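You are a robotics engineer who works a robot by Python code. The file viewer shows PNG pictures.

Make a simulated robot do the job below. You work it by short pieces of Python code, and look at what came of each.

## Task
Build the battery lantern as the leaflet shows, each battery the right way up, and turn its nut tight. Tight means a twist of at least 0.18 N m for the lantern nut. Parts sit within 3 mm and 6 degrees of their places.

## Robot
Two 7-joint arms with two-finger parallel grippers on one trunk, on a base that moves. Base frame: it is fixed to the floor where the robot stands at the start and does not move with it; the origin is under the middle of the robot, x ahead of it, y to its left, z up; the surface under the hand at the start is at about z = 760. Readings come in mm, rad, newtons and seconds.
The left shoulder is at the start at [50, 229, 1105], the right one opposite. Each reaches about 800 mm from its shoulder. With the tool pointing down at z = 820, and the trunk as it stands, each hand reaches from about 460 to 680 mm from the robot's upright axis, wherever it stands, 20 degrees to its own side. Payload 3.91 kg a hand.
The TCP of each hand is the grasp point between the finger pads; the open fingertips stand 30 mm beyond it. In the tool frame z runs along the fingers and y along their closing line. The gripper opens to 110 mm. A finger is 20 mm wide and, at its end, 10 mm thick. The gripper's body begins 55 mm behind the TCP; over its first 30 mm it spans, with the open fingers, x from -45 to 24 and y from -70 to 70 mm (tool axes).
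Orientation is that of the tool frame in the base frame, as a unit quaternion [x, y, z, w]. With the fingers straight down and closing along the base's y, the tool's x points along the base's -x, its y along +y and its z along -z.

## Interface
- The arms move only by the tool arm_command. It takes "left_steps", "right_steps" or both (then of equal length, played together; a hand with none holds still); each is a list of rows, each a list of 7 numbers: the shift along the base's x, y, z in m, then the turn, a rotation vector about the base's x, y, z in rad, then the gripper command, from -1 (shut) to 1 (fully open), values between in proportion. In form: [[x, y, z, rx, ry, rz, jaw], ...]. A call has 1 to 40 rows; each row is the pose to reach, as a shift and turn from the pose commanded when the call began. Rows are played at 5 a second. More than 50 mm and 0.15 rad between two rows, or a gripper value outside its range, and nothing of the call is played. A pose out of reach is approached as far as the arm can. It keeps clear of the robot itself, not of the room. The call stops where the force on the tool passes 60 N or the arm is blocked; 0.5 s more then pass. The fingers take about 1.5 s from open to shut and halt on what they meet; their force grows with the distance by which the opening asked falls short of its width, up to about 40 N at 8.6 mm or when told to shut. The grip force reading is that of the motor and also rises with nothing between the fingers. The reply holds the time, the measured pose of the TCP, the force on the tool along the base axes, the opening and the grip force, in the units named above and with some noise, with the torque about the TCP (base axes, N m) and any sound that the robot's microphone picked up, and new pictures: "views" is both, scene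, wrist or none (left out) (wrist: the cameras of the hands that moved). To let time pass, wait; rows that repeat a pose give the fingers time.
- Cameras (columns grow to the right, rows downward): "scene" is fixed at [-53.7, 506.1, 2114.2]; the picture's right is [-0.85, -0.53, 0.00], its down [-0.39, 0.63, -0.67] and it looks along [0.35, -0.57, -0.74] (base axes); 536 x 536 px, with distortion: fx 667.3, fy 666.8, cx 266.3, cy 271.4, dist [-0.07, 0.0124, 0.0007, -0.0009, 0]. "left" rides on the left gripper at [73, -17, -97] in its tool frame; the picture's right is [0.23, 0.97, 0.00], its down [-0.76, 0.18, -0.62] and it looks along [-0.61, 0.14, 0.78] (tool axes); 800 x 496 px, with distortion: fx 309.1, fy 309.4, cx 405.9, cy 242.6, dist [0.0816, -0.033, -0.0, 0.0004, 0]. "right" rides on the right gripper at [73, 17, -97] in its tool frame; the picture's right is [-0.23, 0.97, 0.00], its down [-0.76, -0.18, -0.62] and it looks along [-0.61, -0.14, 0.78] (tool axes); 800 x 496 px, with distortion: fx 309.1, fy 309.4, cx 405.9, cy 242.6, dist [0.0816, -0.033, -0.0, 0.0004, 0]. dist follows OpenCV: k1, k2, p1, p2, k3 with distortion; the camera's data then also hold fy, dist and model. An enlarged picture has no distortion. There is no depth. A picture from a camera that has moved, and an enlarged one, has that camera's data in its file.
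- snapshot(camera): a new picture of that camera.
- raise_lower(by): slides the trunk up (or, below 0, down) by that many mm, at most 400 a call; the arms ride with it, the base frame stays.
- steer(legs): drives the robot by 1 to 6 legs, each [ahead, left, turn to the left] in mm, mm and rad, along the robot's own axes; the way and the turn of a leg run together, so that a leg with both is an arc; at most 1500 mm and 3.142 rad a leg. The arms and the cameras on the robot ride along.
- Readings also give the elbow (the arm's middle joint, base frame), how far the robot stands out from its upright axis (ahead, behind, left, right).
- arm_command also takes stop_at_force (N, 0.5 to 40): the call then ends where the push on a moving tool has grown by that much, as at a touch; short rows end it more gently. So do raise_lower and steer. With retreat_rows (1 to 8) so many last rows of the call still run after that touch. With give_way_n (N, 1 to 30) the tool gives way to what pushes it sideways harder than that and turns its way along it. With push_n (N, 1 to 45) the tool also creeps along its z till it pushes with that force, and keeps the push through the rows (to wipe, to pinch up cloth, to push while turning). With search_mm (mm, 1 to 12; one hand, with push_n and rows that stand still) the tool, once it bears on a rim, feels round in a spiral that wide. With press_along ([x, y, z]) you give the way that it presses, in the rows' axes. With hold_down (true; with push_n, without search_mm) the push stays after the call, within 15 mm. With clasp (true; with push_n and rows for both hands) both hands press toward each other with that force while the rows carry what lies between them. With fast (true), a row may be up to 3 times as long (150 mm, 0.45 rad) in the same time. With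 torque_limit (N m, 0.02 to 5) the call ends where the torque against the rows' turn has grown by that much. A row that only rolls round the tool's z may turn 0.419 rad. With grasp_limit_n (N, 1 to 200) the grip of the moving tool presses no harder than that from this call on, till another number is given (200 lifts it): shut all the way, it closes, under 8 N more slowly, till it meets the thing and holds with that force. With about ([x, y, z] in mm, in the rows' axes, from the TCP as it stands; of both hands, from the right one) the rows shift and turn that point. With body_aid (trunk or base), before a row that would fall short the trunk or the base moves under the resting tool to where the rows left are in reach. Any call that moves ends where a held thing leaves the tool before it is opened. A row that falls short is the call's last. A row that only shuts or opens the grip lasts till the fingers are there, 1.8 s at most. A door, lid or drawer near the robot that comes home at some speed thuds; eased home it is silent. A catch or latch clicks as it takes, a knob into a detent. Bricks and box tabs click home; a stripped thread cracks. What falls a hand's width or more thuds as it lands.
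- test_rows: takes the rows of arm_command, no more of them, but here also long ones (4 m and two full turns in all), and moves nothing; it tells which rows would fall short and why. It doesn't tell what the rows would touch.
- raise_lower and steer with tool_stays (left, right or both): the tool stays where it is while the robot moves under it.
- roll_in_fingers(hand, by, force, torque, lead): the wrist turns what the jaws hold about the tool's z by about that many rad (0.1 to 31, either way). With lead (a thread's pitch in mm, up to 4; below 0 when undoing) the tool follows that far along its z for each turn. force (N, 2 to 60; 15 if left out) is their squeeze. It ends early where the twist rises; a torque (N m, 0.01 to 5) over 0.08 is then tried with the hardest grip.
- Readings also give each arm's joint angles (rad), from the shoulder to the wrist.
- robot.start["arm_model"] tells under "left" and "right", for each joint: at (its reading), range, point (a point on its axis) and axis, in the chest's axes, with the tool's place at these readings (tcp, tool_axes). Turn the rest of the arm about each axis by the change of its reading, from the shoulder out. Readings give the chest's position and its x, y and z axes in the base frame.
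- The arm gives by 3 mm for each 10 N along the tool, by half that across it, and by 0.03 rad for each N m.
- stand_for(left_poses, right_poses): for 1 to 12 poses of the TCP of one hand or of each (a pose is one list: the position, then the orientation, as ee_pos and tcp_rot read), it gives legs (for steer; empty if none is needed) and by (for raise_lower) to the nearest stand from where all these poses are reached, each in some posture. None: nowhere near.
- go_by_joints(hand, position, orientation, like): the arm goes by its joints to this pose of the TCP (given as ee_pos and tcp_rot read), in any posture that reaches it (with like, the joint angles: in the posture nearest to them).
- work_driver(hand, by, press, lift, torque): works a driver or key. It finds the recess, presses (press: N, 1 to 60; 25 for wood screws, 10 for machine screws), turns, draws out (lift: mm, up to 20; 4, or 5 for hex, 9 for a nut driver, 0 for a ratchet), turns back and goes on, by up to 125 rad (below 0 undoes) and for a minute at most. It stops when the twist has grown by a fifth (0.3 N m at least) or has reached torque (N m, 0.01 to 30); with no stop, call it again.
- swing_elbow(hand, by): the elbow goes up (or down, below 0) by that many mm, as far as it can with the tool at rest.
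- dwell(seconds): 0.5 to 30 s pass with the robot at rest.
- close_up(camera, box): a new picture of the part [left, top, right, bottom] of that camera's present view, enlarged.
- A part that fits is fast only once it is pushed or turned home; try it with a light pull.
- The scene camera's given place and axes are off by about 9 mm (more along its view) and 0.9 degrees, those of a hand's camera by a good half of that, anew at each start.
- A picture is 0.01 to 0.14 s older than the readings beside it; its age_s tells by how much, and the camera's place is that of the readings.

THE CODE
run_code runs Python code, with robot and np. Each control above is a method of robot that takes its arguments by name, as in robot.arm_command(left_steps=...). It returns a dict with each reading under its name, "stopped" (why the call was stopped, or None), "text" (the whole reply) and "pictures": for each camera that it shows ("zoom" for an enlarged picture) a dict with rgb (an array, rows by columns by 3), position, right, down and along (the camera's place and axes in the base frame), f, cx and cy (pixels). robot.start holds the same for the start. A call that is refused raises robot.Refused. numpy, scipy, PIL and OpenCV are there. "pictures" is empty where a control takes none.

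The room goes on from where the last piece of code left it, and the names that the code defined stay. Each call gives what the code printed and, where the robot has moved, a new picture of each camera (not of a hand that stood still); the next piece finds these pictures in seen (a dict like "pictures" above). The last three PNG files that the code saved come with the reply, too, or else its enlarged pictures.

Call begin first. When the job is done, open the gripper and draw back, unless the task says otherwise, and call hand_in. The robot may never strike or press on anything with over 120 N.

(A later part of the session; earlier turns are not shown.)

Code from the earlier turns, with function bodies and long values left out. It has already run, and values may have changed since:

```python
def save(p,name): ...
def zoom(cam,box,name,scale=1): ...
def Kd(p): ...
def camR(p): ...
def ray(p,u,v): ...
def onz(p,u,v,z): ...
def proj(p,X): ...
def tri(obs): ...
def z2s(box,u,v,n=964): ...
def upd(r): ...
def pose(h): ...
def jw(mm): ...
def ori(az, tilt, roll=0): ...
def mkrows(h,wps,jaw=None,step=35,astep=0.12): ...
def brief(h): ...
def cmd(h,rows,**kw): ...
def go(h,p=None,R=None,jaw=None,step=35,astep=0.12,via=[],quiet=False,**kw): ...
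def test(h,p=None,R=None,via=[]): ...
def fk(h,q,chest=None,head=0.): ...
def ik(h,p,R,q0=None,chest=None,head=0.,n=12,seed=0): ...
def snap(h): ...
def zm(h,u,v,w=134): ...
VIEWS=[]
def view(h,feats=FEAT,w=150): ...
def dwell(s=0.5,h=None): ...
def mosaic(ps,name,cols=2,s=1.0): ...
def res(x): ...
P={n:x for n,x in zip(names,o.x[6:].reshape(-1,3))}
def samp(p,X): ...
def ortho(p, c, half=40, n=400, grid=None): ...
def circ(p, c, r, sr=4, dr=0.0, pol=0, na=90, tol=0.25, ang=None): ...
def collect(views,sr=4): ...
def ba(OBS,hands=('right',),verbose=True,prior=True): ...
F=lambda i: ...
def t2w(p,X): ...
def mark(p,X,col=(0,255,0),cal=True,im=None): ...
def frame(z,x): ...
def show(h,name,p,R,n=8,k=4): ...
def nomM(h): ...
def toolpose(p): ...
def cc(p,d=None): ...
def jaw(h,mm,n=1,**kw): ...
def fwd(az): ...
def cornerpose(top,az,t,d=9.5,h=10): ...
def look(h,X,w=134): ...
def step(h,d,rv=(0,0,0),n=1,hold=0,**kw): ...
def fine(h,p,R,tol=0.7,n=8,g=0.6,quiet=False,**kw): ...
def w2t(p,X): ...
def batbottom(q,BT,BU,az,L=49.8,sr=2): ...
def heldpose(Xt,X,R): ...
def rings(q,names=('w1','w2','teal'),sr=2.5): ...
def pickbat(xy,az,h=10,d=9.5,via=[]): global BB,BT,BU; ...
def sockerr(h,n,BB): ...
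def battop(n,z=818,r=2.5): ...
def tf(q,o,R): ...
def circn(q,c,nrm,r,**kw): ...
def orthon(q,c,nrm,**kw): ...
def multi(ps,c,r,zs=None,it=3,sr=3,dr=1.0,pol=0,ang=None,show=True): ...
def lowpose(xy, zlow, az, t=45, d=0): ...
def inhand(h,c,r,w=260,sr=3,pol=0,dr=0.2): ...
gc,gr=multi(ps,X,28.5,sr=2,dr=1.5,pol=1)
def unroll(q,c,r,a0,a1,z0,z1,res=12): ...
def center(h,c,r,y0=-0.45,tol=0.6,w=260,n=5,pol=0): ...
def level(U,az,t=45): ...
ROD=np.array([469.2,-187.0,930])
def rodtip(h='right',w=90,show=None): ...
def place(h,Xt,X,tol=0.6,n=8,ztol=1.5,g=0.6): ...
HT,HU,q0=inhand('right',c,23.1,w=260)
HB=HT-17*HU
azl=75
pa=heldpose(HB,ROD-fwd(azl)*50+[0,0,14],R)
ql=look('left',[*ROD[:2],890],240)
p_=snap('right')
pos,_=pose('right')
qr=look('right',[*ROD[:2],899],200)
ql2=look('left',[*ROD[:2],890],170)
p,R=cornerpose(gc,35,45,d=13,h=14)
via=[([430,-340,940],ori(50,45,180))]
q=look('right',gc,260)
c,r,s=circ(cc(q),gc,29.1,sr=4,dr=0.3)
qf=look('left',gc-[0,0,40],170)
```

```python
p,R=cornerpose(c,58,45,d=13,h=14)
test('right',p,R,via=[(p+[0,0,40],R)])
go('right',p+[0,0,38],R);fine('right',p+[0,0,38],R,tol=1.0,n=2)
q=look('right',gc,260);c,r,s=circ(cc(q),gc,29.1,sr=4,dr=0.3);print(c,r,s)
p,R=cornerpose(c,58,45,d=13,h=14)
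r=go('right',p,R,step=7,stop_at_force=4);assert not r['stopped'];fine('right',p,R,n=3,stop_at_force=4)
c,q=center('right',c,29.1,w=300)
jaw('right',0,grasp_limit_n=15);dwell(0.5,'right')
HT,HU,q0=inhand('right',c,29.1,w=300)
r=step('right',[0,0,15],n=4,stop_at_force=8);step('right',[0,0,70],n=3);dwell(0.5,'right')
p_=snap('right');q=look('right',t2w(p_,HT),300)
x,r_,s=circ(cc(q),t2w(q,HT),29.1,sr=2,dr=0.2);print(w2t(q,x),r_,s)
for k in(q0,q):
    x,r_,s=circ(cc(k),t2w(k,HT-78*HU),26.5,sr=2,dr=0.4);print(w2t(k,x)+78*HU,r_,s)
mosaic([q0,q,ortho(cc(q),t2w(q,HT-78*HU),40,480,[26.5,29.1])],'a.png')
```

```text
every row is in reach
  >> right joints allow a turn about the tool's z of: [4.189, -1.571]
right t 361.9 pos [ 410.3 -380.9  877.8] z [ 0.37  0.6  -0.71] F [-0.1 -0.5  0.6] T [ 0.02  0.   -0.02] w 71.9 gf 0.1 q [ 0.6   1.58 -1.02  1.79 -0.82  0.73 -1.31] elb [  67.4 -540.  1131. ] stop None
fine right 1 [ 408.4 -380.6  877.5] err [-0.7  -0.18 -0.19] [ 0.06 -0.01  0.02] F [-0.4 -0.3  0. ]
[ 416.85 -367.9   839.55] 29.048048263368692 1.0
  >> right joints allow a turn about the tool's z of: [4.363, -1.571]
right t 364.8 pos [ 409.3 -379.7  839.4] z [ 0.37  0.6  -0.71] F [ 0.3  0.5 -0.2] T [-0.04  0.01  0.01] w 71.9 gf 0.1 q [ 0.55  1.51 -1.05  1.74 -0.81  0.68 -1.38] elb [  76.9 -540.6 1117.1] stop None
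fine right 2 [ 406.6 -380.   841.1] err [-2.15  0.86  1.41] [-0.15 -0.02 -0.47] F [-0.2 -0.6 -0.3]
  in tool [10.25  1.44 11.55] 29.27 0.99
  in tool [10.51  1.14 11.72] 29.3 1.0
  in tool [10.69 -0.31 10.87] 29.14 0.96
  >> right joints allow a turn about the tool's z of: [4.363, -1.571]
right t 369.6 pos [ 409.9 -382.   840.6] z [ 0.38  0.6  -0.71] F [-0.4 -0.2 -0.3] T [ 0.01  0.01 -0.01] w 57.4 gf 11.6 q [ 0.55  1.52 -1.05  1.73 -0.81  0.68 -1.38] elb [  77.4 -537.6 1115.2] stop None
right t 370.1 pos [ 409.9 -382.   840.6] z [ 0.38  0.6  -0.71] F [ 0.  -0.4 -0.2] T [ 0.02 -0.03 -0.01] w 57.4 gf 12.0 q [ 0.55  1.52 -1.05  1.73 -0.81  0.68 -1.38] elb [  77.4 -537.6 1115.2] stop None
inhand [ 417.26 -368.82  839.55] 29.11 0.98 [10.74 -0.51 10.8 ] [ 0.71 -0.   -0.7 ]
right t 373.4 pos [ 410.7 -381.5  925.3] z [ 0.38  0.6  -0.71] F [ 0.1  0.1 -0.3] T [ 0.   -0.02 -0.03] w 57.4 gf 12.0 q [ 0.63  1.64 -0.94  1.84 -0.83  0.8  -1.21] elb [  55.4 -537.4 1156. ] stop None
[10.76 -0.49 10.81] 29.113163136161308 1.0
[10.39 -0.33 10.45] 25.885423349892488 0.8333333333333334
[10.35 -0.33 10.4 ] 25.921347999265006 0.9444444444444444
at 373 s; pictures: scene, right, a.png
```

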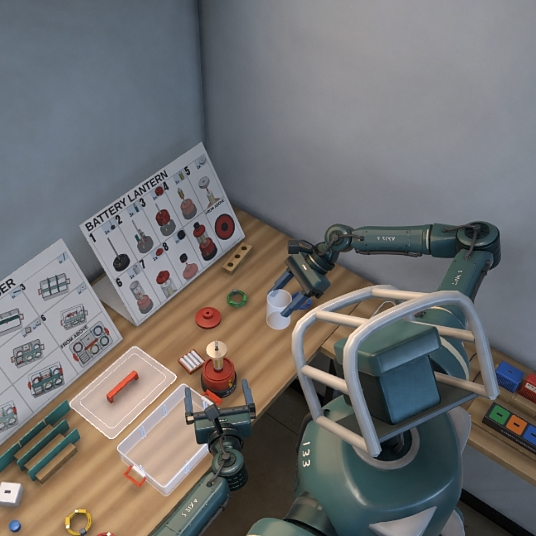

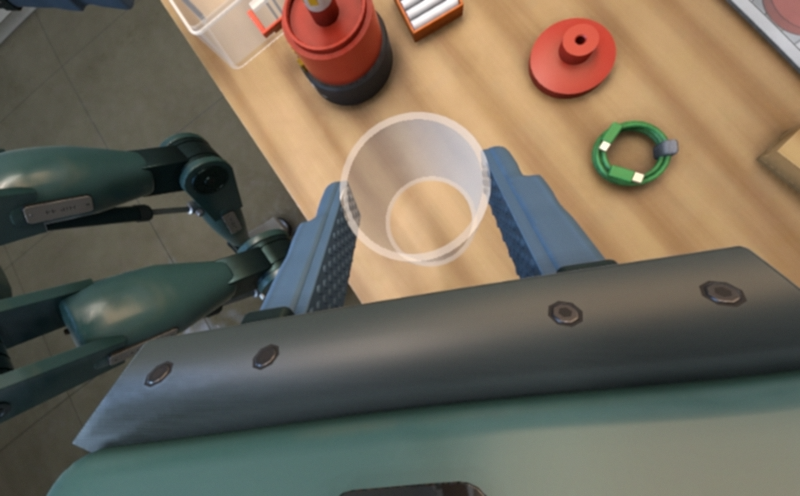

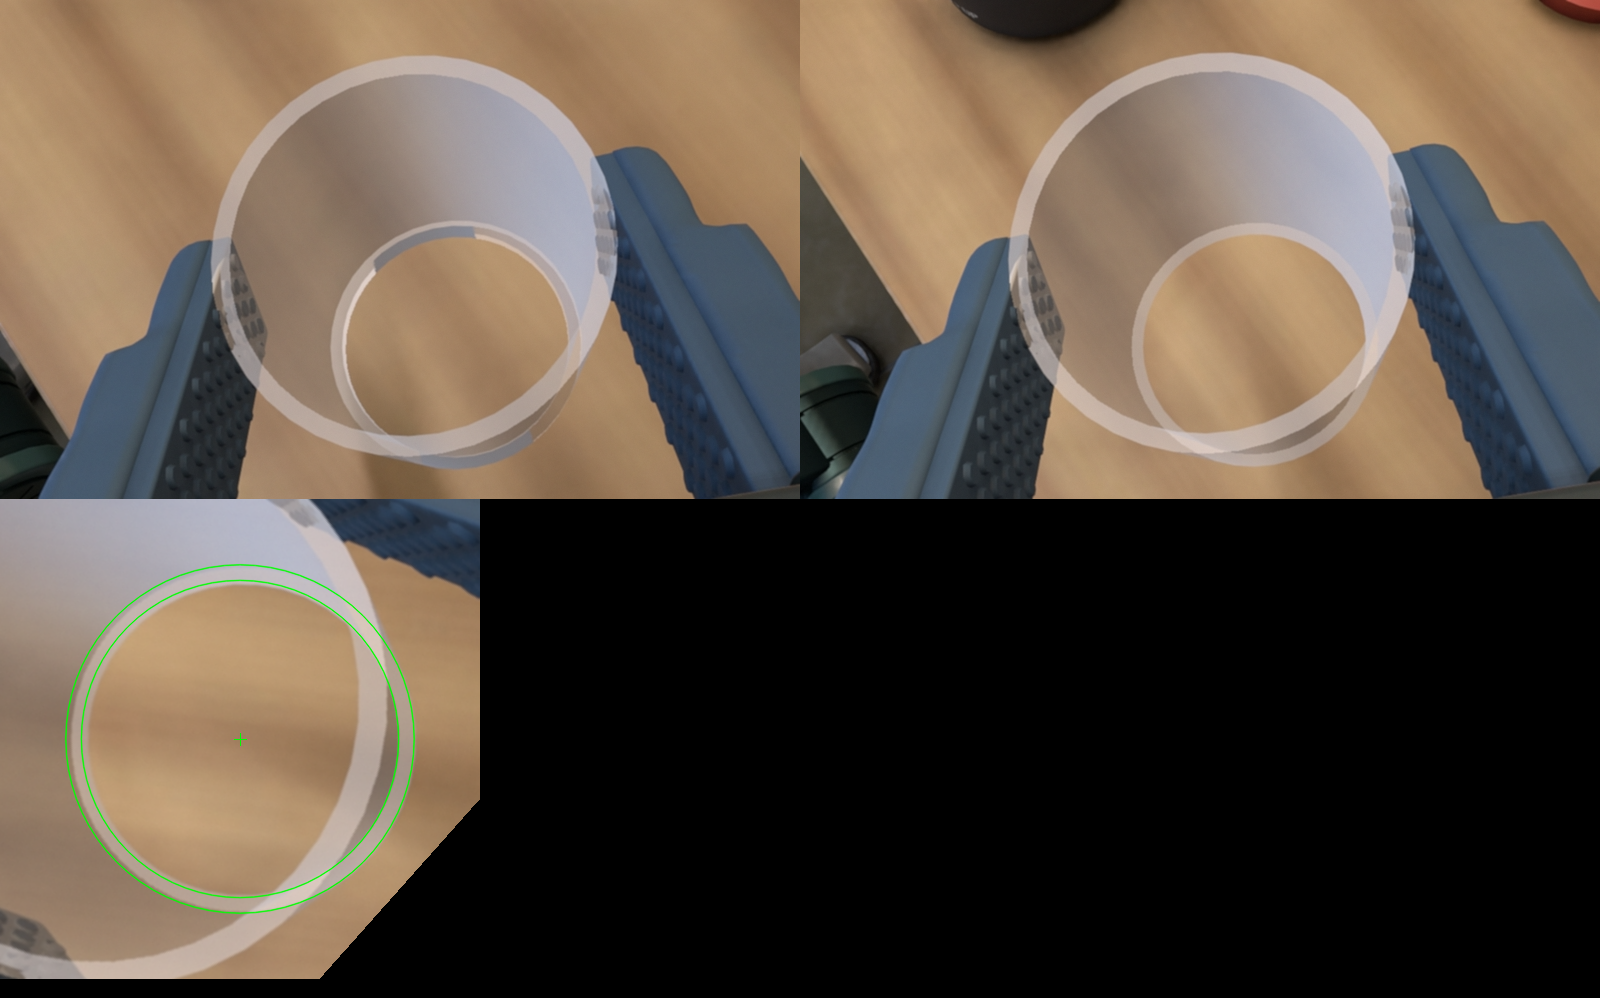

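```python
HB=np.array([10.35,-0.33,10.4])-79*HU;azl=78;R=level(HU,azl)
AX=np.array([469.4,-187.2])
via=[(heldpose(HB,[445,-290,950],R),R)]
test('right',heldpose(HB,[*AX,821],R),R,via=via+[(heldpose(HB,[*AX,948],R),R)])
go('right',heldpose(HB,[*AX,948],R),R,via=via,step=25)
r=go('right',heldpose(HB,[*AX,910],R),R,step=7,stop_at_force=3)
def rel(h,Xt,c,r,w=260,pol=0,sr=3,dr=0.2):
    q=look(h,c,w);x,rr,s=circ(cc(q),c,r,sr=sr,dr=dr,pol=pol);e=x-t2w(q,Xt);print('rel',e,'target',x,round(rr,2),round(s,2));return e,q
e,q=rel('right',HB,[*AX,899.7],23.05)
ql=look('left',[*AX,905],240);mosaic([q,ql],'a.png')
```

```text
every row is in reach
  >> right joints allow a turn about the tool's z of: [3.84, -2.269]
right t 376.0 pos [ 465.9 -200.3 1026.4] z [ 0.14  0.69 -0.71] F [ 0.  -0.5 -0.3] T [0.   0.   0.03] w 57.4 gf 11.9 q [ 1.06  1.06 -0.85  1.83 -1.24  1.27 -0.7 ] elb [ 199.6 -489.9 1070.9] stop None
  >> right joints allow a turn about the tool's z of: [3.84, -2.269]
right t 378.0 pos [ 467.6 -201.8  990. ] z [ 0.15  0.7  -0.7 ] F [ 0.1  0.  -1. ] T [ 0.   -0.01  0.04] w 57.4 gf 11.5 q [ 0.97  1.07 -0.87  1.83 -1.27  1.2  -0.77] elb [ 190.8 -494.7 1061.3] stop None
rel [  0.01   0.72 -10.24] target [ 471.03 -186.8   899.7 ] 23.14 0.97
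at 378 s; pictures: scene, right, a.png
```

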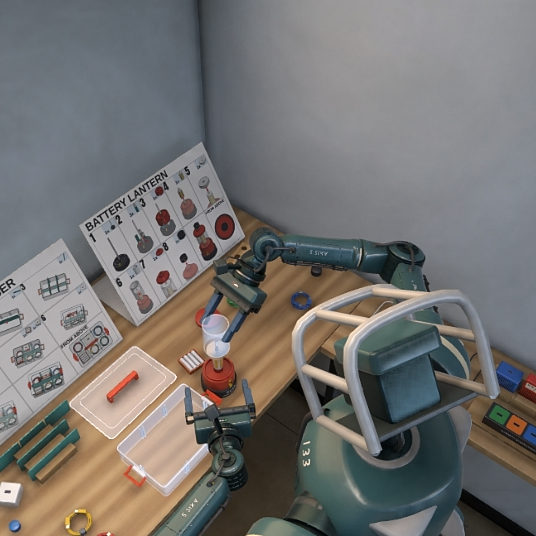

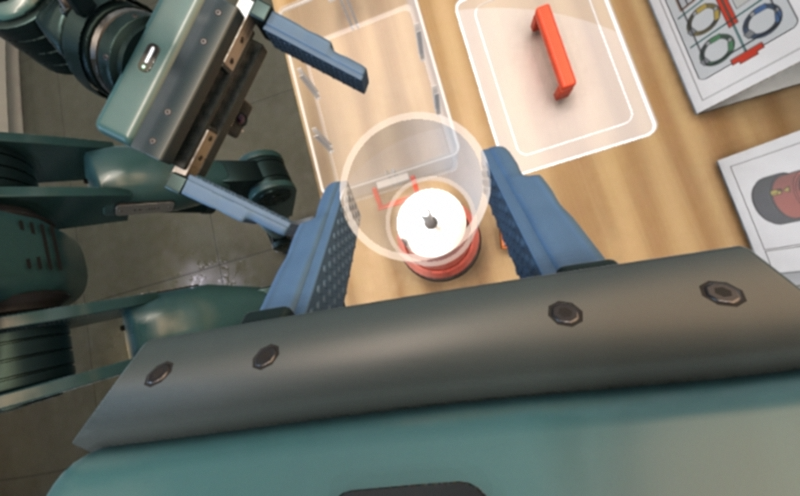

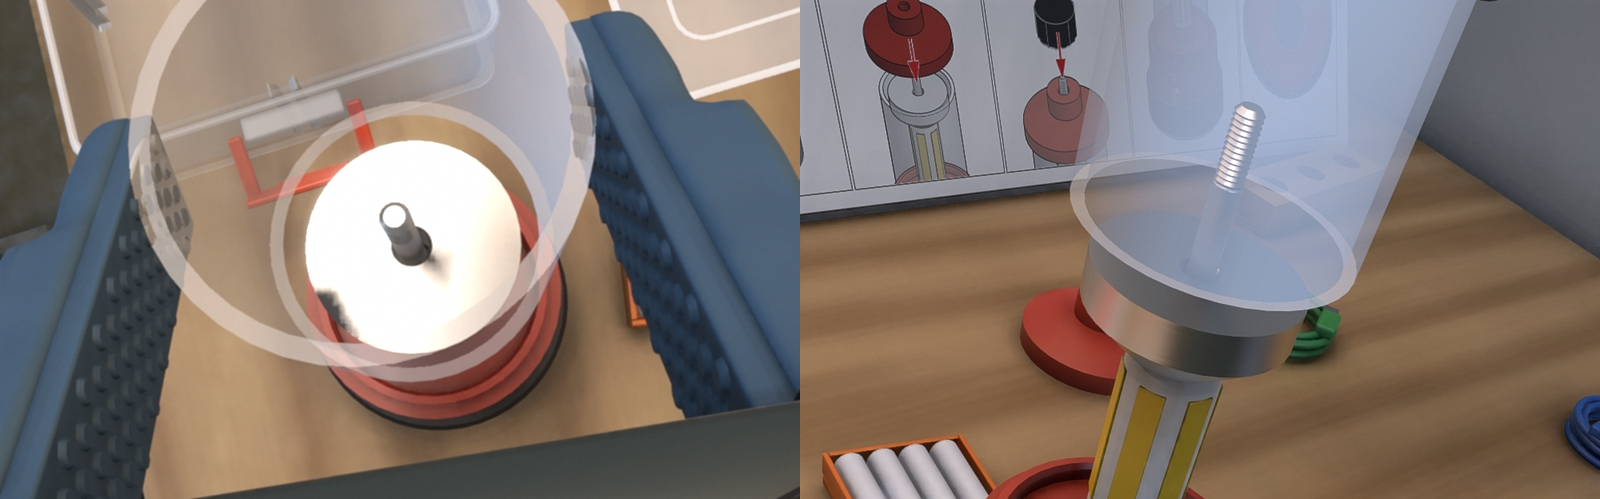

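```python
r=step('right',[-0.5,0.6,-78],n=18,stop_at_force=3);brief('right')
p_=snap('right');B=t2w(p_,HB);print(B)
qr=look('right',[*AX,826],200);ql=look('left',[*AX,826],170)
mosaic([qr,ql,ortho(cc(qr),[*AX,826.5],42,500,[30,33]),ortho(cc(ql),[*AX,826.5],42,500,[30,33])],'a.png')
for k in(qr,ql):
    print(circ(cc(k),[*AX,822.5],37,sr=3,dr=0.3),circ(cc(k),[*AX,826.5],33,sr=3,dr=0.3),circ(cc(k),B,29,sr=3,dr=0.2))
```

```text
right t 382.0 pos [ 465.9 -201.8  912.9] z [ 0.15  0.7  -0.7 ] F [ 0.   0.  -0.7] T [-0.03  0.04  0.  ] w 57.4 gf 12.3 q [ 0.82  1.05 -0.92  1.79 -1.32  1.07 -0.9 ] elb [ 180.4 -492.1 1038.5] stop None
[ 468.51 -187.81  833.06]
(array([ 469.23, -187.86,  822.5 ]), np.float64(37.13144958712323), np.float64(0.4111111111111111)) (array([ 469.23, -187.54,  826.5 ]), np.float64(33.146899553267126), np.float64(0.4222222222222222)) (array([ 468.58, -187.62,  833.06]), np.float64(28.935647251018768), np.float64(0.35555555555555557))
(array([ 467.75, -186.88,  822.5 ]), np.float64(37.04957189752457), np.float64(0.6666666666666666)) (array([ 468.43, -187.92,  826.5 ]), np.float64(33.103770667760166), np.float64(0.5777777777777777)) (array([ 466.95, -186.61,  833.06]), np.float64(28.936444428434694), np.float64(0.5555555555555556))
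at 382 s; pictures: scene, right, a.png
```

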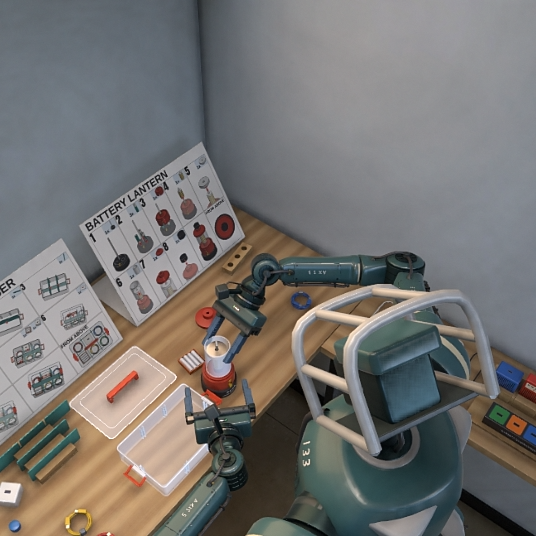

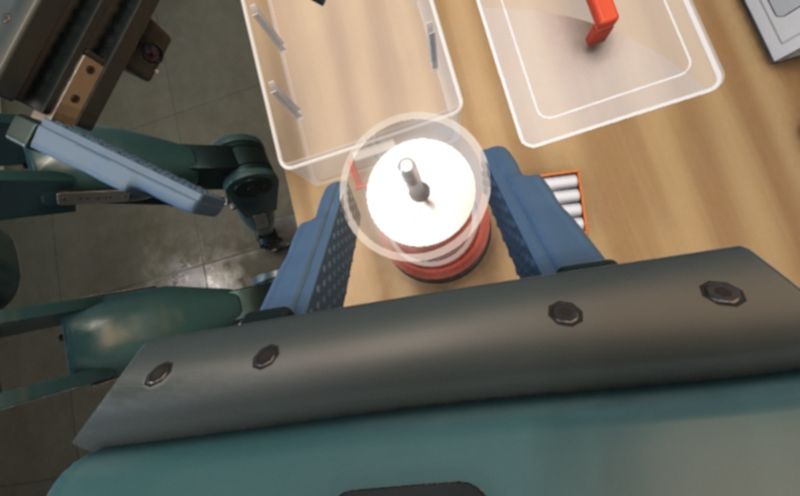

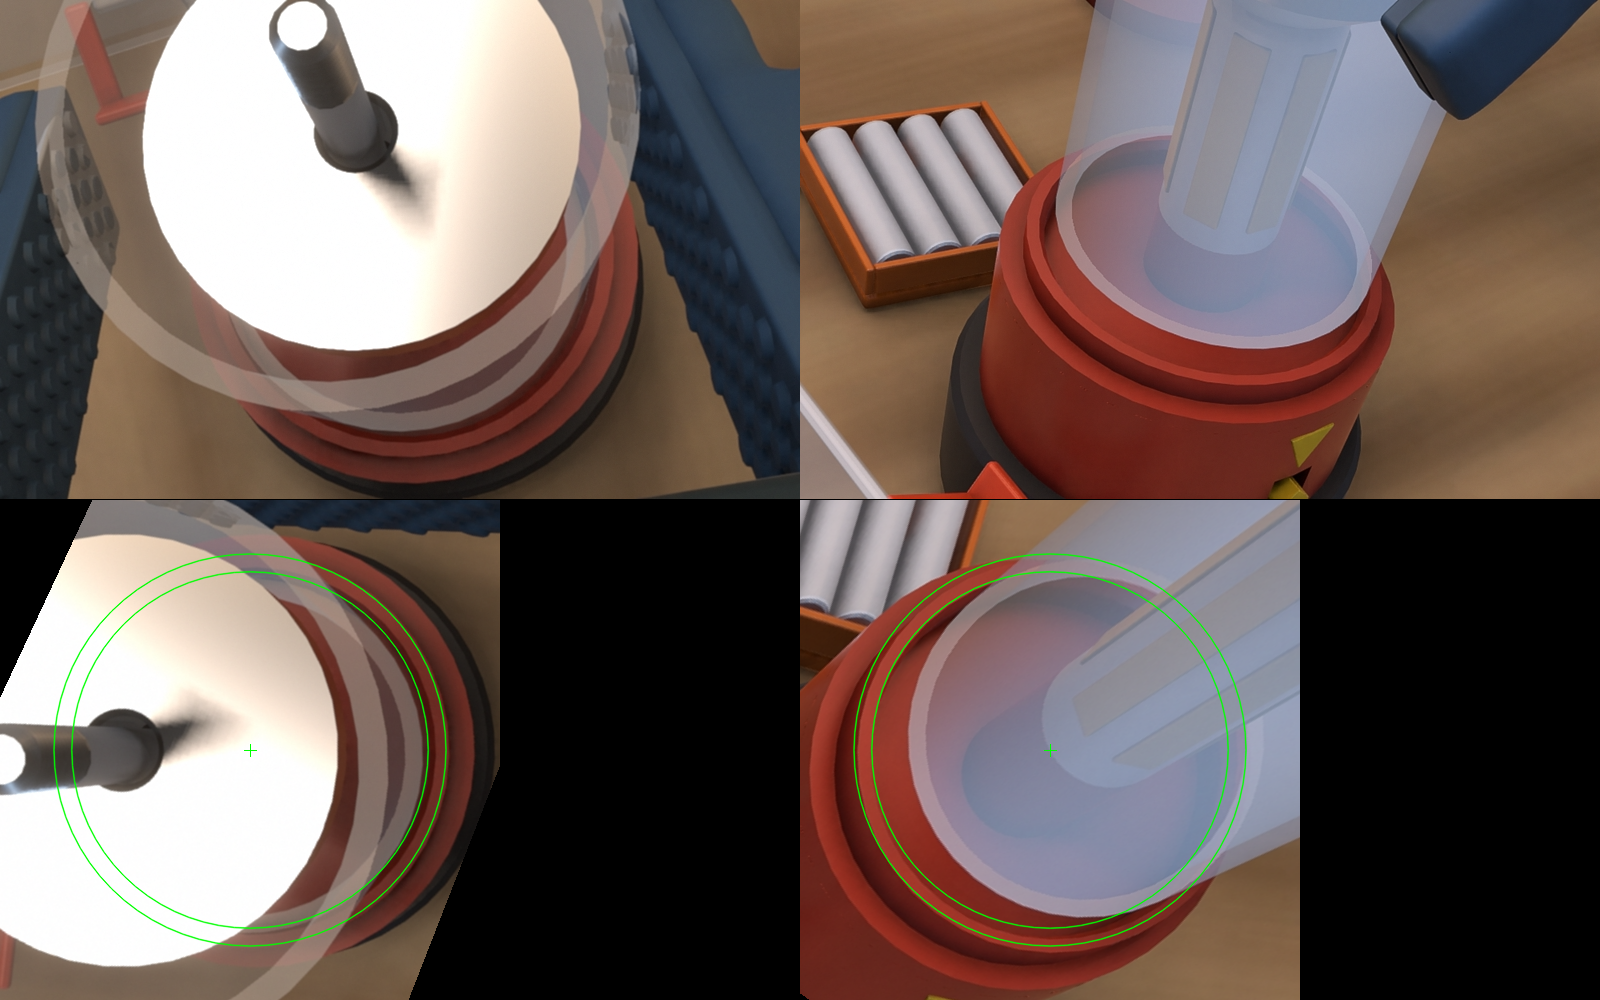

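```python
r=step('right',[0.7,0.1,-2.5],n=2,stop_at_force=3)
r=step('right',[0,0,-14],n=12,stop_at_force=4);brief('right')
p_=snap('right');B=t2w(p_,HB);print(B)
qr=look('right',[*AX,826],200);ql=look('left',[*AX,826],170)
mosaic([qr,ql],'a.png')
```

```text
right t 385.4 pos [ 466.9 -201.3  902.6] z [ 0.14  0.7  -0.7 ] F [-0.2 -0.1 -0.2] T [-0.02 -0.01  0.  ] w 57.4 gf 12.5 q [ 0.81  1.04 -0.92  1.77 -1.33  1.06 -0.91] elb [ 180.  -487.5 1036.1] stop stopped in row 9 (right hand): the force on the tool changed by as much as was asked; the commanded pose now lies on the row's line, as far along as the tool got
[ 470.09 -187.35  822.79]
at 385 s; pictures: scene, right, a.png
```

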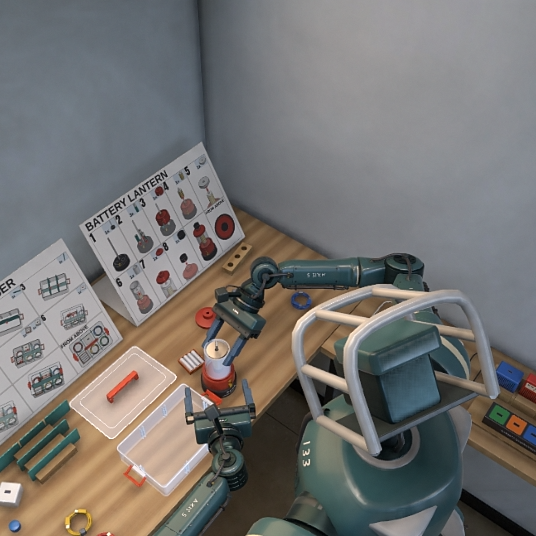

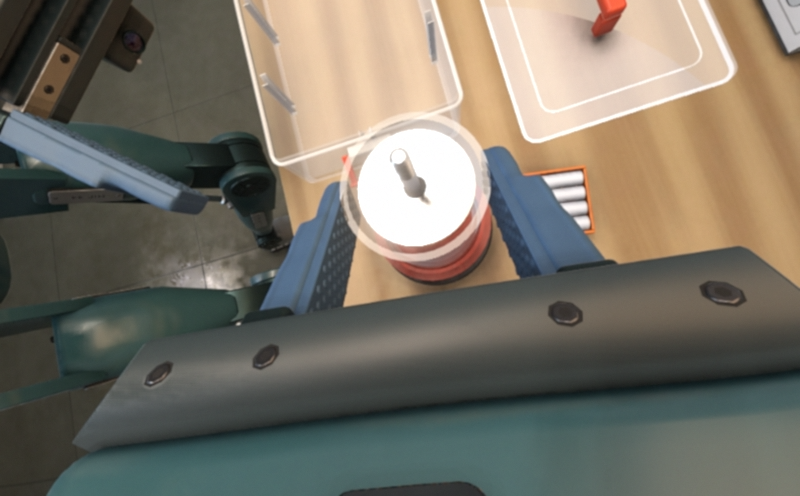

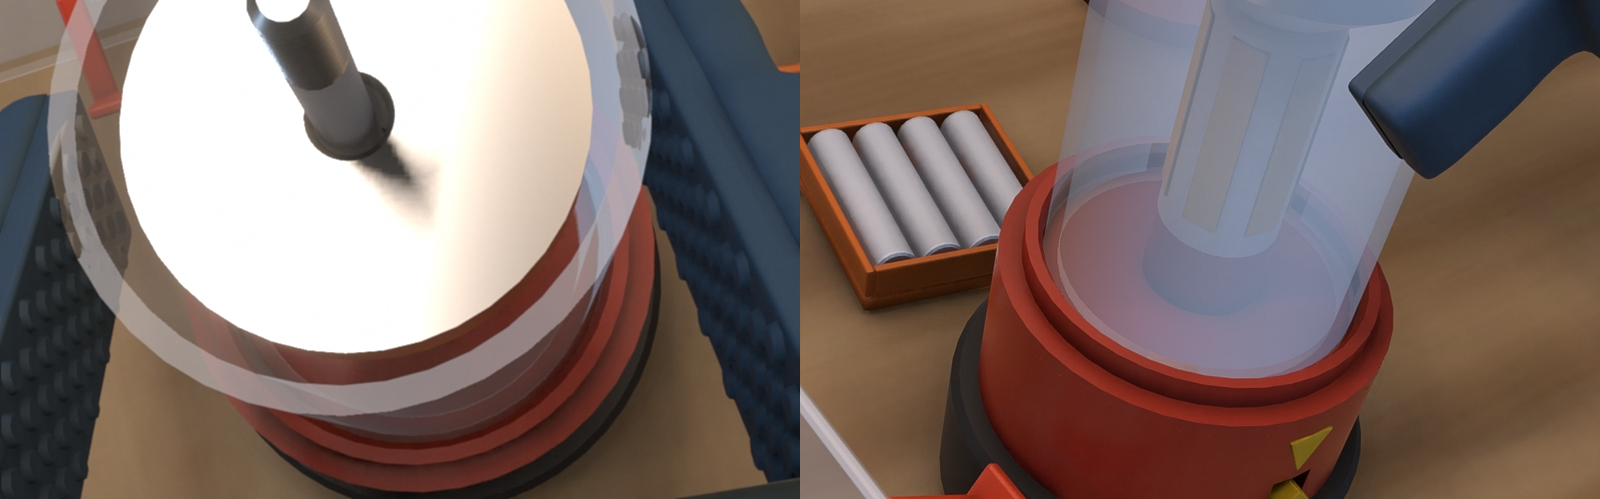

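```python
jaw('right',72);pos,_=pose('right')
go('right',pos-fwd(azl)*45+[0,0,55],R,step=12);dwell(0.5)
qr=look('right',[*AX,900],200);ql2=look('left',[*AX,895],170)
multi([cc(qr),cc(ql2)],[*AX,901],29.1,dr=0.2)
multi([cc(qr),cc(ql2)],[*AX,900],23.05,dr=0.2)
CP=P['cap'].copy();p,R=lowpose(CP,775,20,d=1.0);print(p)
via=[([520,-310,950],ori(45,45,180))]
test('right',p,R,via=via)
go('right',p+[0,0,35],R,via=via,jaw=jw(38));fine('right',p+[0,0,35],R,tol=1.0,n=2)
q=look('right',CP,260);c,r,s=circ(cc(q),CP,13,sr=4,dr=0.2);print(c,r,s)
k=cc(VIEWS[18]['cap'])
mosaic([qr,ql2,q,np.hstack([ortho(k,[*CP[:2],772],40,400,[13,34]),ortho(k,[*CP[:2],768],40,400,[13,34])])],'a.png')
```

```text
>> right joints allow a turn about the tool's z of: [4.014, -2.094]
right t 385.9 pos [ 466.9 -201.3  902.6] z [ 0.14  0.7  -0.7 ] F [ 0.3  0.1 -0.2] T [ 0.01  0.01 -0.01] w 72.1 gf 0.0 q [ 0.81  1.04 -0.92  1.77 -1.33  1.06 -0.91] elb [ 180.  -487.5 1036.1] stop None
  >> right joints allow a turn about the tool's z of: [4.014, -2.094]
right t 387.6 pos [ 456.7 -246.7  956.9] z [ 0.14  0.7  -0.7 ] F [ 0.1 -0.2 -0.1] T [ 0.    0.01 -0.02] w 72.1 gf 0.1 q [ 0.85  1.17 -0.84  1.8  -1.2   1.17 -0.94] elb [ 157.5 -508.7 1064.3] stop None
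[ 468.7  -186.98  901.9 ] 29.05 [0.41, 0.41] [29.04 29.05]
[ 469.4  -187.27  899.86] 23.08 [0.41, 0.41] [23.12 23.04]
[ 590.83 -337.58  803.28]
every row is in reach
  >> right joints allow a turn about the tool's z of: [3.84, -3.316]
right t 390.5 pos [ 590.7 -336.5  837.1] z [ 0.67  0.24 -0.7 ] F [-0.3 -0.5 -0.7] T [-0.04  0.   -0.01] w 38.1 gf 0.1 q [ 0.76  1.   -0.96  1.5  -2.04  0.65  0.09] elb [ 185.2 -480.3 1018.6] stop None
fine right 1 [ 591.9 -338.4  839.6] err [ 1.07 -0.82  1.32] [ 0.03 -0.11 -0.18] F [0.4 1.1 0.4]
[ 603.07 -333.08  785.7 ] 13.069303415659716 0.8333333333333334
at 391 s; pictures: scene, right, a.png
```

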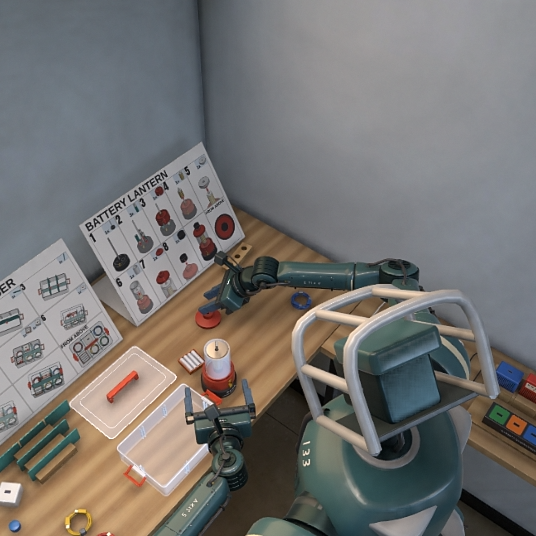

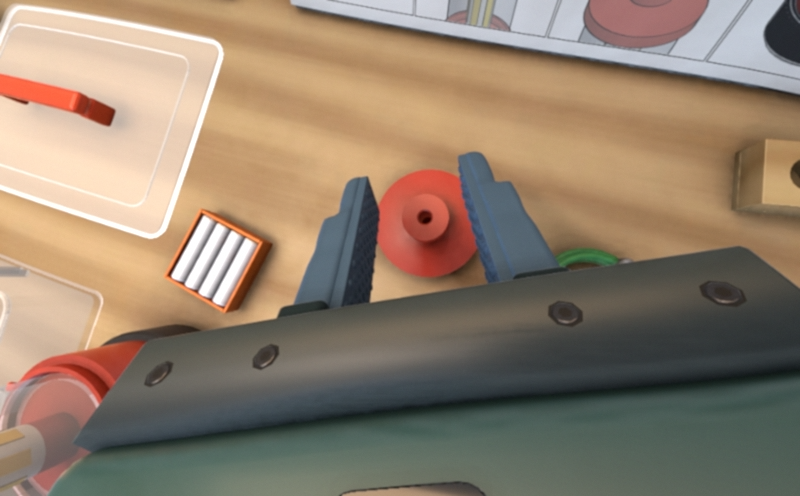

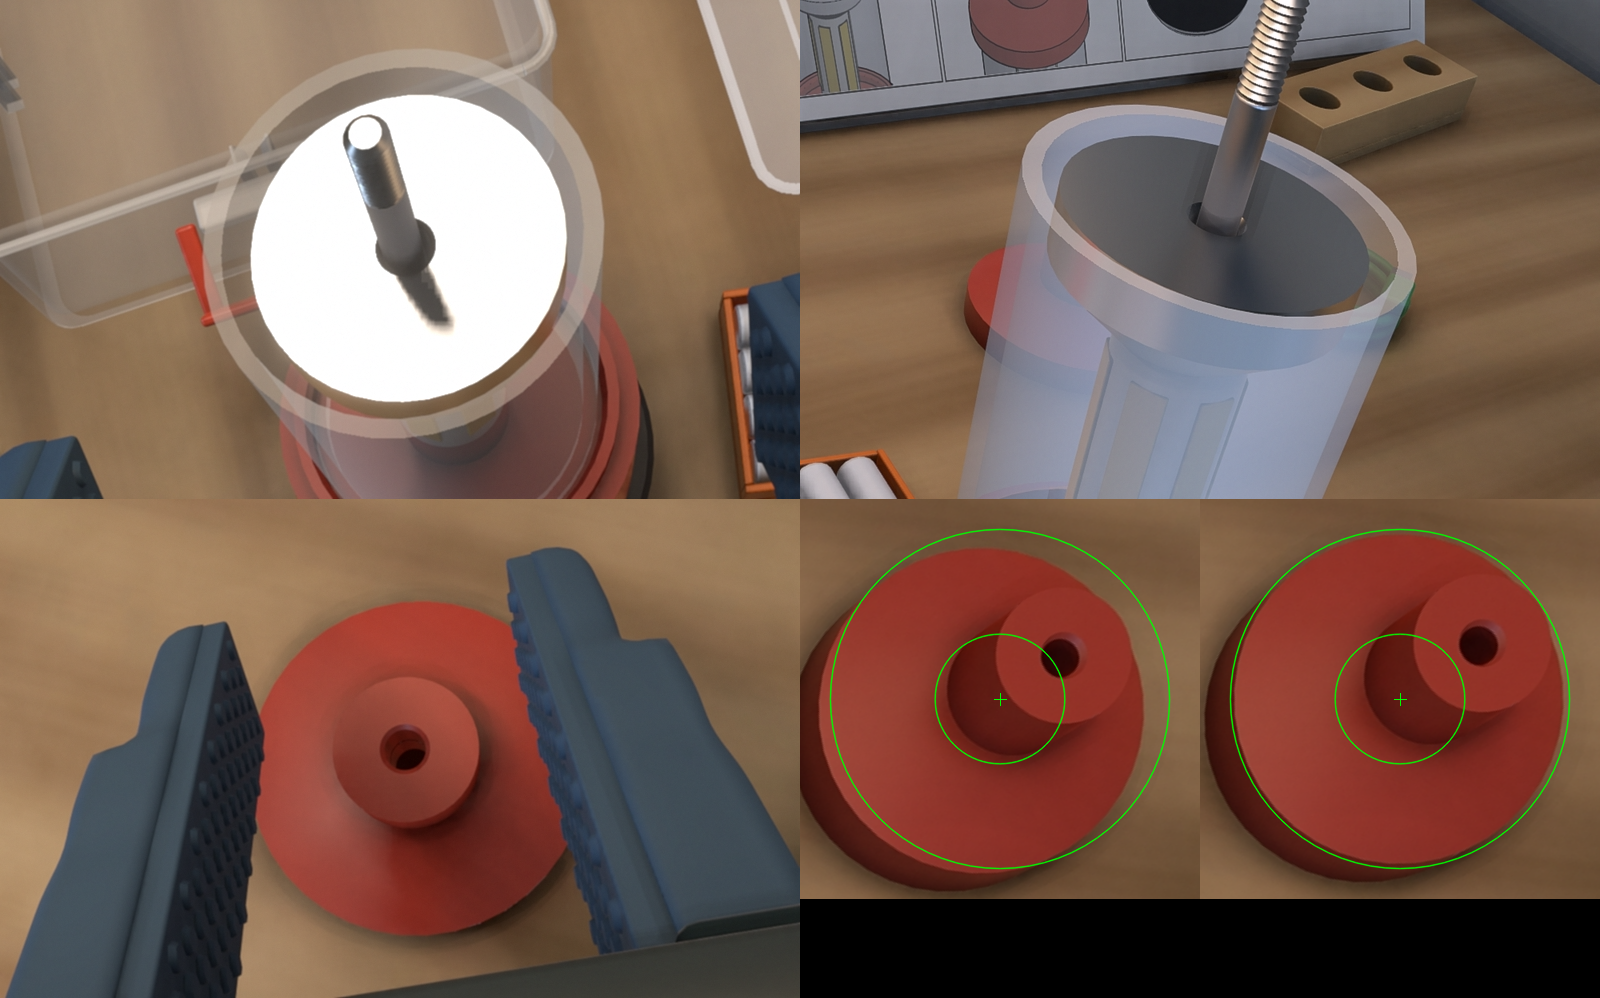

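```python
p,R=lowpose(c,776.2,20,d=1.0)
r=go('right',p,R,step=6,stop_at_force=4);fine('right',p,R,n=3,stop_at_force=4)
c,q=center('right',c,13.03,w=260)
jaw('right',0,grasp_limit_n=30);dwell(0.5,'right')
HT,HU,q0=inhand('right',c,13.03,w=260)
r=step('right',[0,0,15],n=4,stop_at_force=8);step('right',[0,0,60],n=3);dwell(0.5,'right')
p_=snap('right');q=look('right',t2w(p_,HT),260)
for rr,dz in((13.03,0),(33,17.7)):
    for k in(q0,q):
        x,r_,s=circ(cc(k),t2w(k,HT-dz*HU),rr,sr=2,dr=0.3);print(w2t(k,x)+dz*HU,round(r_,2),s)
mosaic([q0,q],'a.png')
```

```text
>> right joints allow a turn about the tool's z of: [3.84, -4.538]
right t 393.3 pos [ 590.2 -337.7  804.9] z [ 0.66  0.24 -0.71] F [ 0.1  0.1 -0.7] T [0.   0.   0.01] w 38.1 gf 0.1 q [ 0.72  0.96 -0.98  1.43 -2.03  0.59  0.04] elb [ 186.2 -470.1 1005.5] stop None
fine right 0 [ 590.2 -337.7  804.9] err [-0.52 -0.13  0.42] [-0.19  0.07  0.  ] F [ 0.1  0.1 -0.7]
  in tool [-3.07 -0.58 23.11] 13.11 0.99
  >> right joints allow a turn about the tool's z of: [3.84, -4.538]
right t 394.4 pos [ 589.4 -336.8  805.2] z [ 0.66  0.24 -0.71] F [-0.3 -0.3  0.5] T [ 0.02  0.   -0.03] w 23.8 gf 26.8 q [ 0.72  0.96 -0.98  1.43 -2.03  0.59  0.04] elb [ 186.2 -470.1 1005.5] stop None
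right t 394.9 pos [ 589.5 -337.   805.4] z [ 0.66  0.24 -0.71] F [-0.2 -0.2 -0.2] T [-0.01 -0.01 -0.03] w 23.8 gf 27.1 q [ 0.72  0.96 -0.98  1.43 -2.03  0.59  0.04] elb [ 186.2 -470.1 1005.5] stop None
inhand [ 603.23 -332.59  785.7 ] 13.12 0.74 [-2.9  -0.5  22.98] [ 0.71  0.   -0.71]
right t 397.6 pos [ 589.8 -336.4  879.8] z [ 0.66  0.24 -0.71] F [-0.3  0.8 -0.3] T [ 0.01  0.02 -0.02] w 23.8 gf 26.7 q [ 0.82  1.04 -0.95  1.57 -2.    0.74  0.11] elb [ 183.  -490.  1036.8] stop None
[-2.9  -0.5  22.98] 13.12 0.7333333333333333
[-2.9  -0.49 22.99] 13.11 0.7444444444444445
[-3.02 -0.4  22.87] 33.12 0.5444444444444444
[-2.98 -0.42 22.91] 33.06 0.5333333333333333
at 398 s; pictures: scene, right, a.png
```

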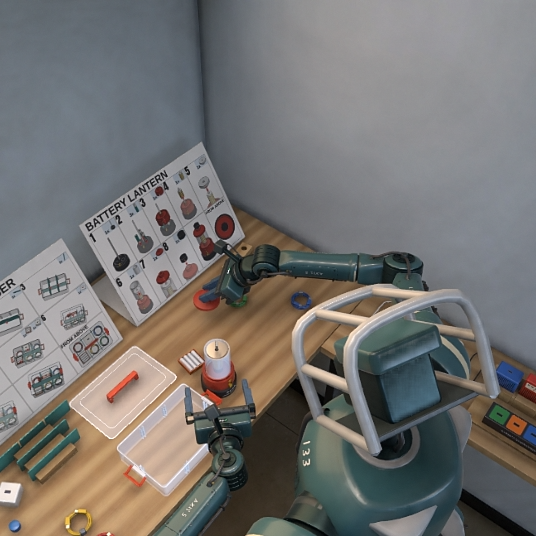

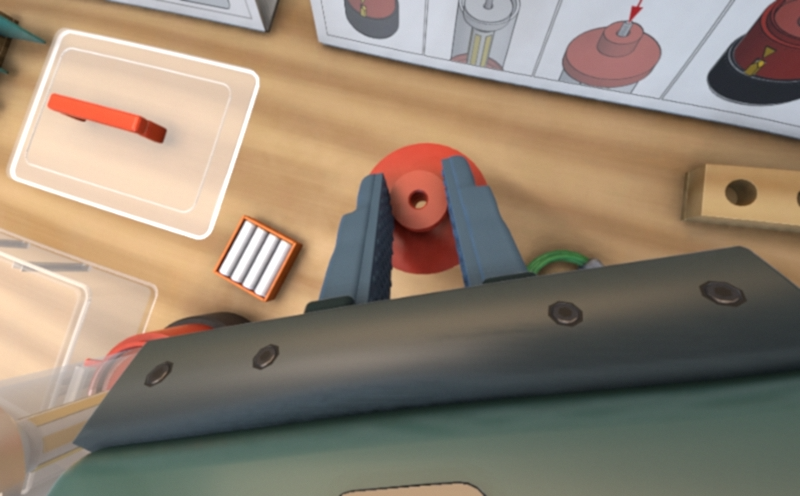

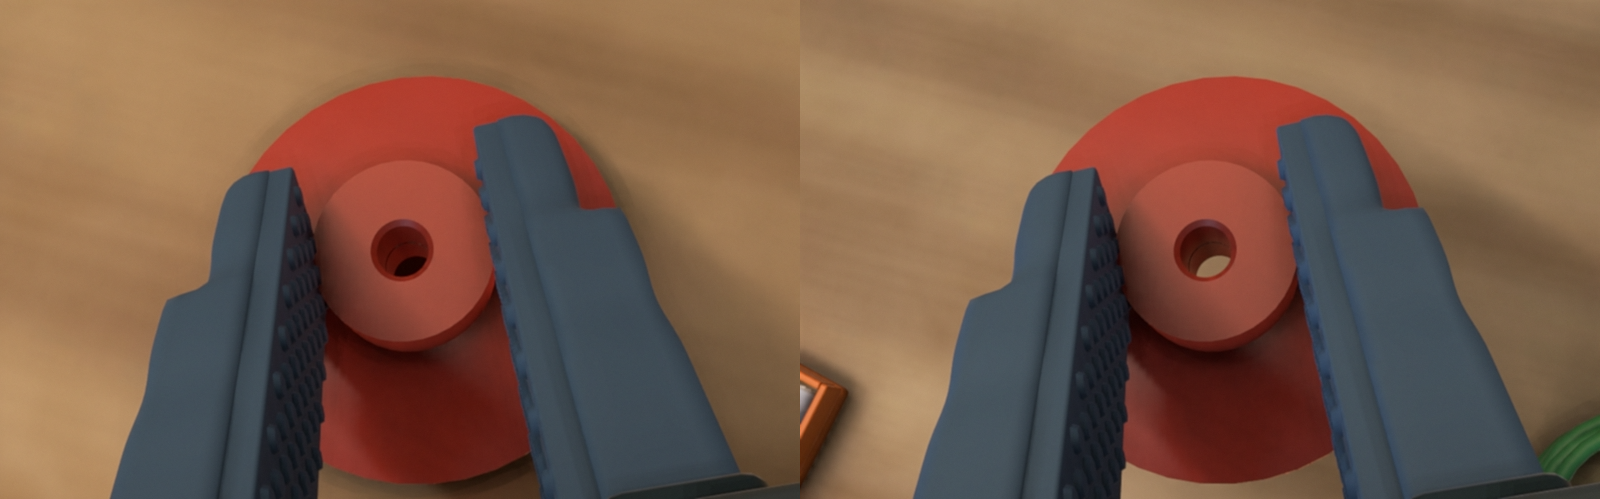

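```python
HB=HT-25*HU;azl=75;R=level(HU,azl)
pa=heldpose(HB,ROD-fwd(azl)*62+[0,0,12],R)
via=[([550,-320,980],ori(40,45,180))]
test('right',heldpose(HB,[*ROD[:2],895],R),R,via=via+[(pa,R),(heldpose(HB,ROD+[0,0,10],R),R)])
go('right',pa,R,via=via,step=30);dwell(0.5)
c,s,q=rodtip()
if s>0.6: ROD[:2]=c[:2]
go('right',heldpose(HB,ROD+[0,0,9],R),R,step=12)
p_=place('right',HB,ROD+[0,0,3])
ql=look('left',ROD+[0,0,10],200);qr=look('right',t2w(p_,HT),70)
mosaic([mark(ql,[ROD,t2w(p_,HT)]),mark(qr,[ROD])],'a.png')
```

```text
every row is in reach
  >> right joints allow a turn about the tool's z of: [3.84, -2.094]
right t 400.1 pos [ 452.3 -260.8  986.9] z [ 0.18  0.68 -0.71] F [-0.8  0.4 -0.3] T [0.01 0.02 0.  ] w 23.8 gf 26.0 q [ 0.85  1.23 -0.78  1.84 -1.18  1.19 -0.89] elb [ 146.2 -519.4 1077.2] stop None
rod tip right [ 469.74 -186.88  931.5 ] 2.01 0.86
  >> right joints allow a turn about the tool's z of: [3.665, -2.269]
right t 402.1 pos [ 466.1 -200.7  982.6] z [ 0.18  0.68 -0.71] F [-0.1  0.1 -0.6] T [0.01 0.02 0.  ] w 23.8 gf 27.7 q [ 0.93  1.07 -0.84  1.87 -1.32  1.17 -0.7 ] elb [ 186.8 -492.3 1057. ] stop None
place 2 err [-0.04 -0.54 -1.23]
at 404 s; pictures: scene, right, a.png
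```

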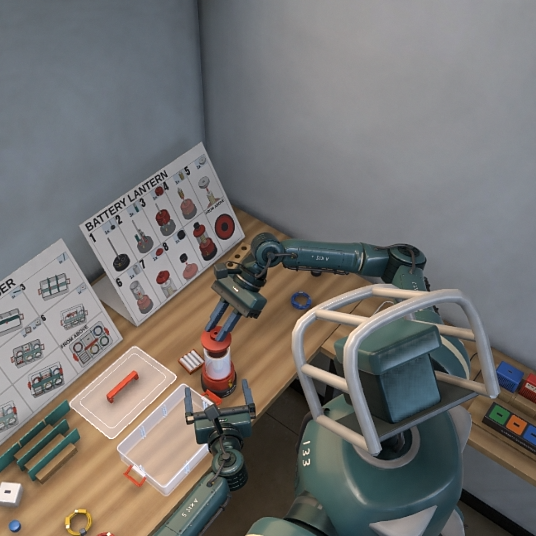

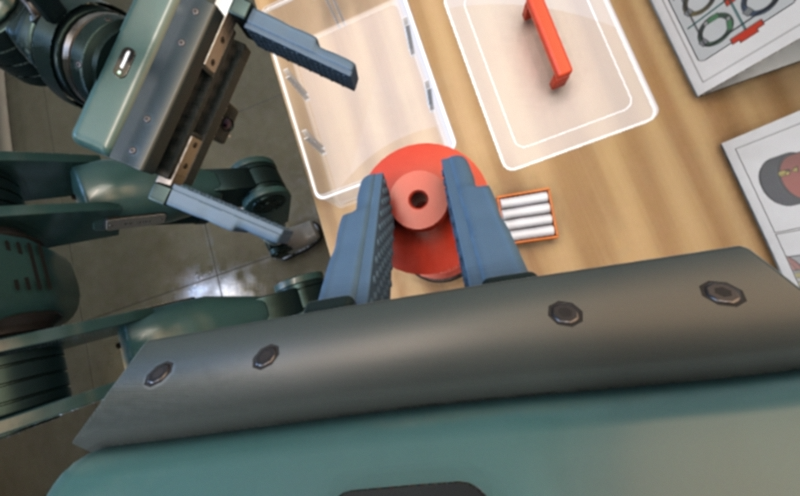

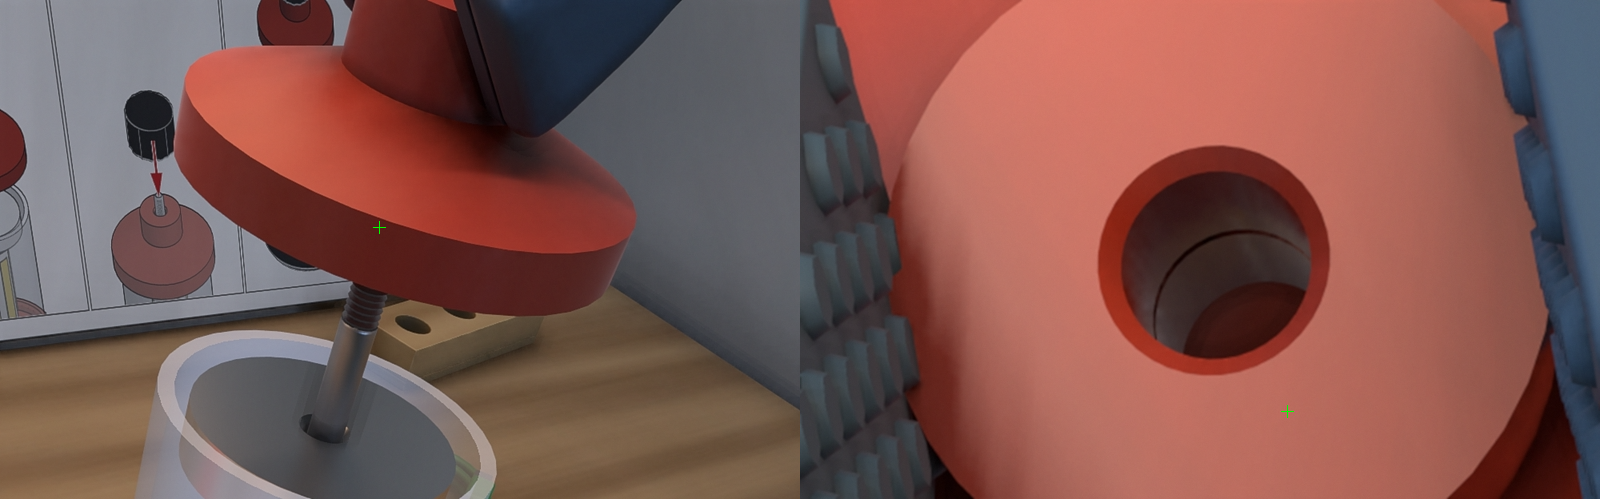

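```python
r=step('right',[-0.2,-0.5,-18],n=12,stop_at_force=2.5);brief('right')
if not r['stopped']:
    r=step('right',[0,0,-11],n=6,stop_at_force=3);brief('right')
p_=snap('right');print(t2w(p_,HB))
ql=look('left',[*ROD[:2],905],200);qr=look('right',t2w(p_,HT),100);mosaic([ql,qr],'a.png')
```

```text
right t 406.3 pos [ 465.9 -200.   960.9] z [ 0.18  0.68 -0.71] F [ 0.4  0.2 -0.1] T [-0.04  0.    0.01] w 23.8 gf 27.0 q [ 0.88  1.07 -0.85  1.85 -1.34  1.13 -0.74] elb [ 186.  -493.9 1049.5] stop None
right t 407.8 pos [ 466.5 -201.3  949.7] z [ 0.18  0.68 -0.71] F [ 0.4  0.6 -1.3] T [-0.01  0.02 -0.01] w 23.8 gf 26.3 q [ 0.88  1.07 -0.89  1.84 -1.34  1.1  -0.76] elb [ 180.2 -494.  1050.1] stop None
[ 469.97 -187.18  905.57]
at 408 s; pictures: scene, right, a.png
```

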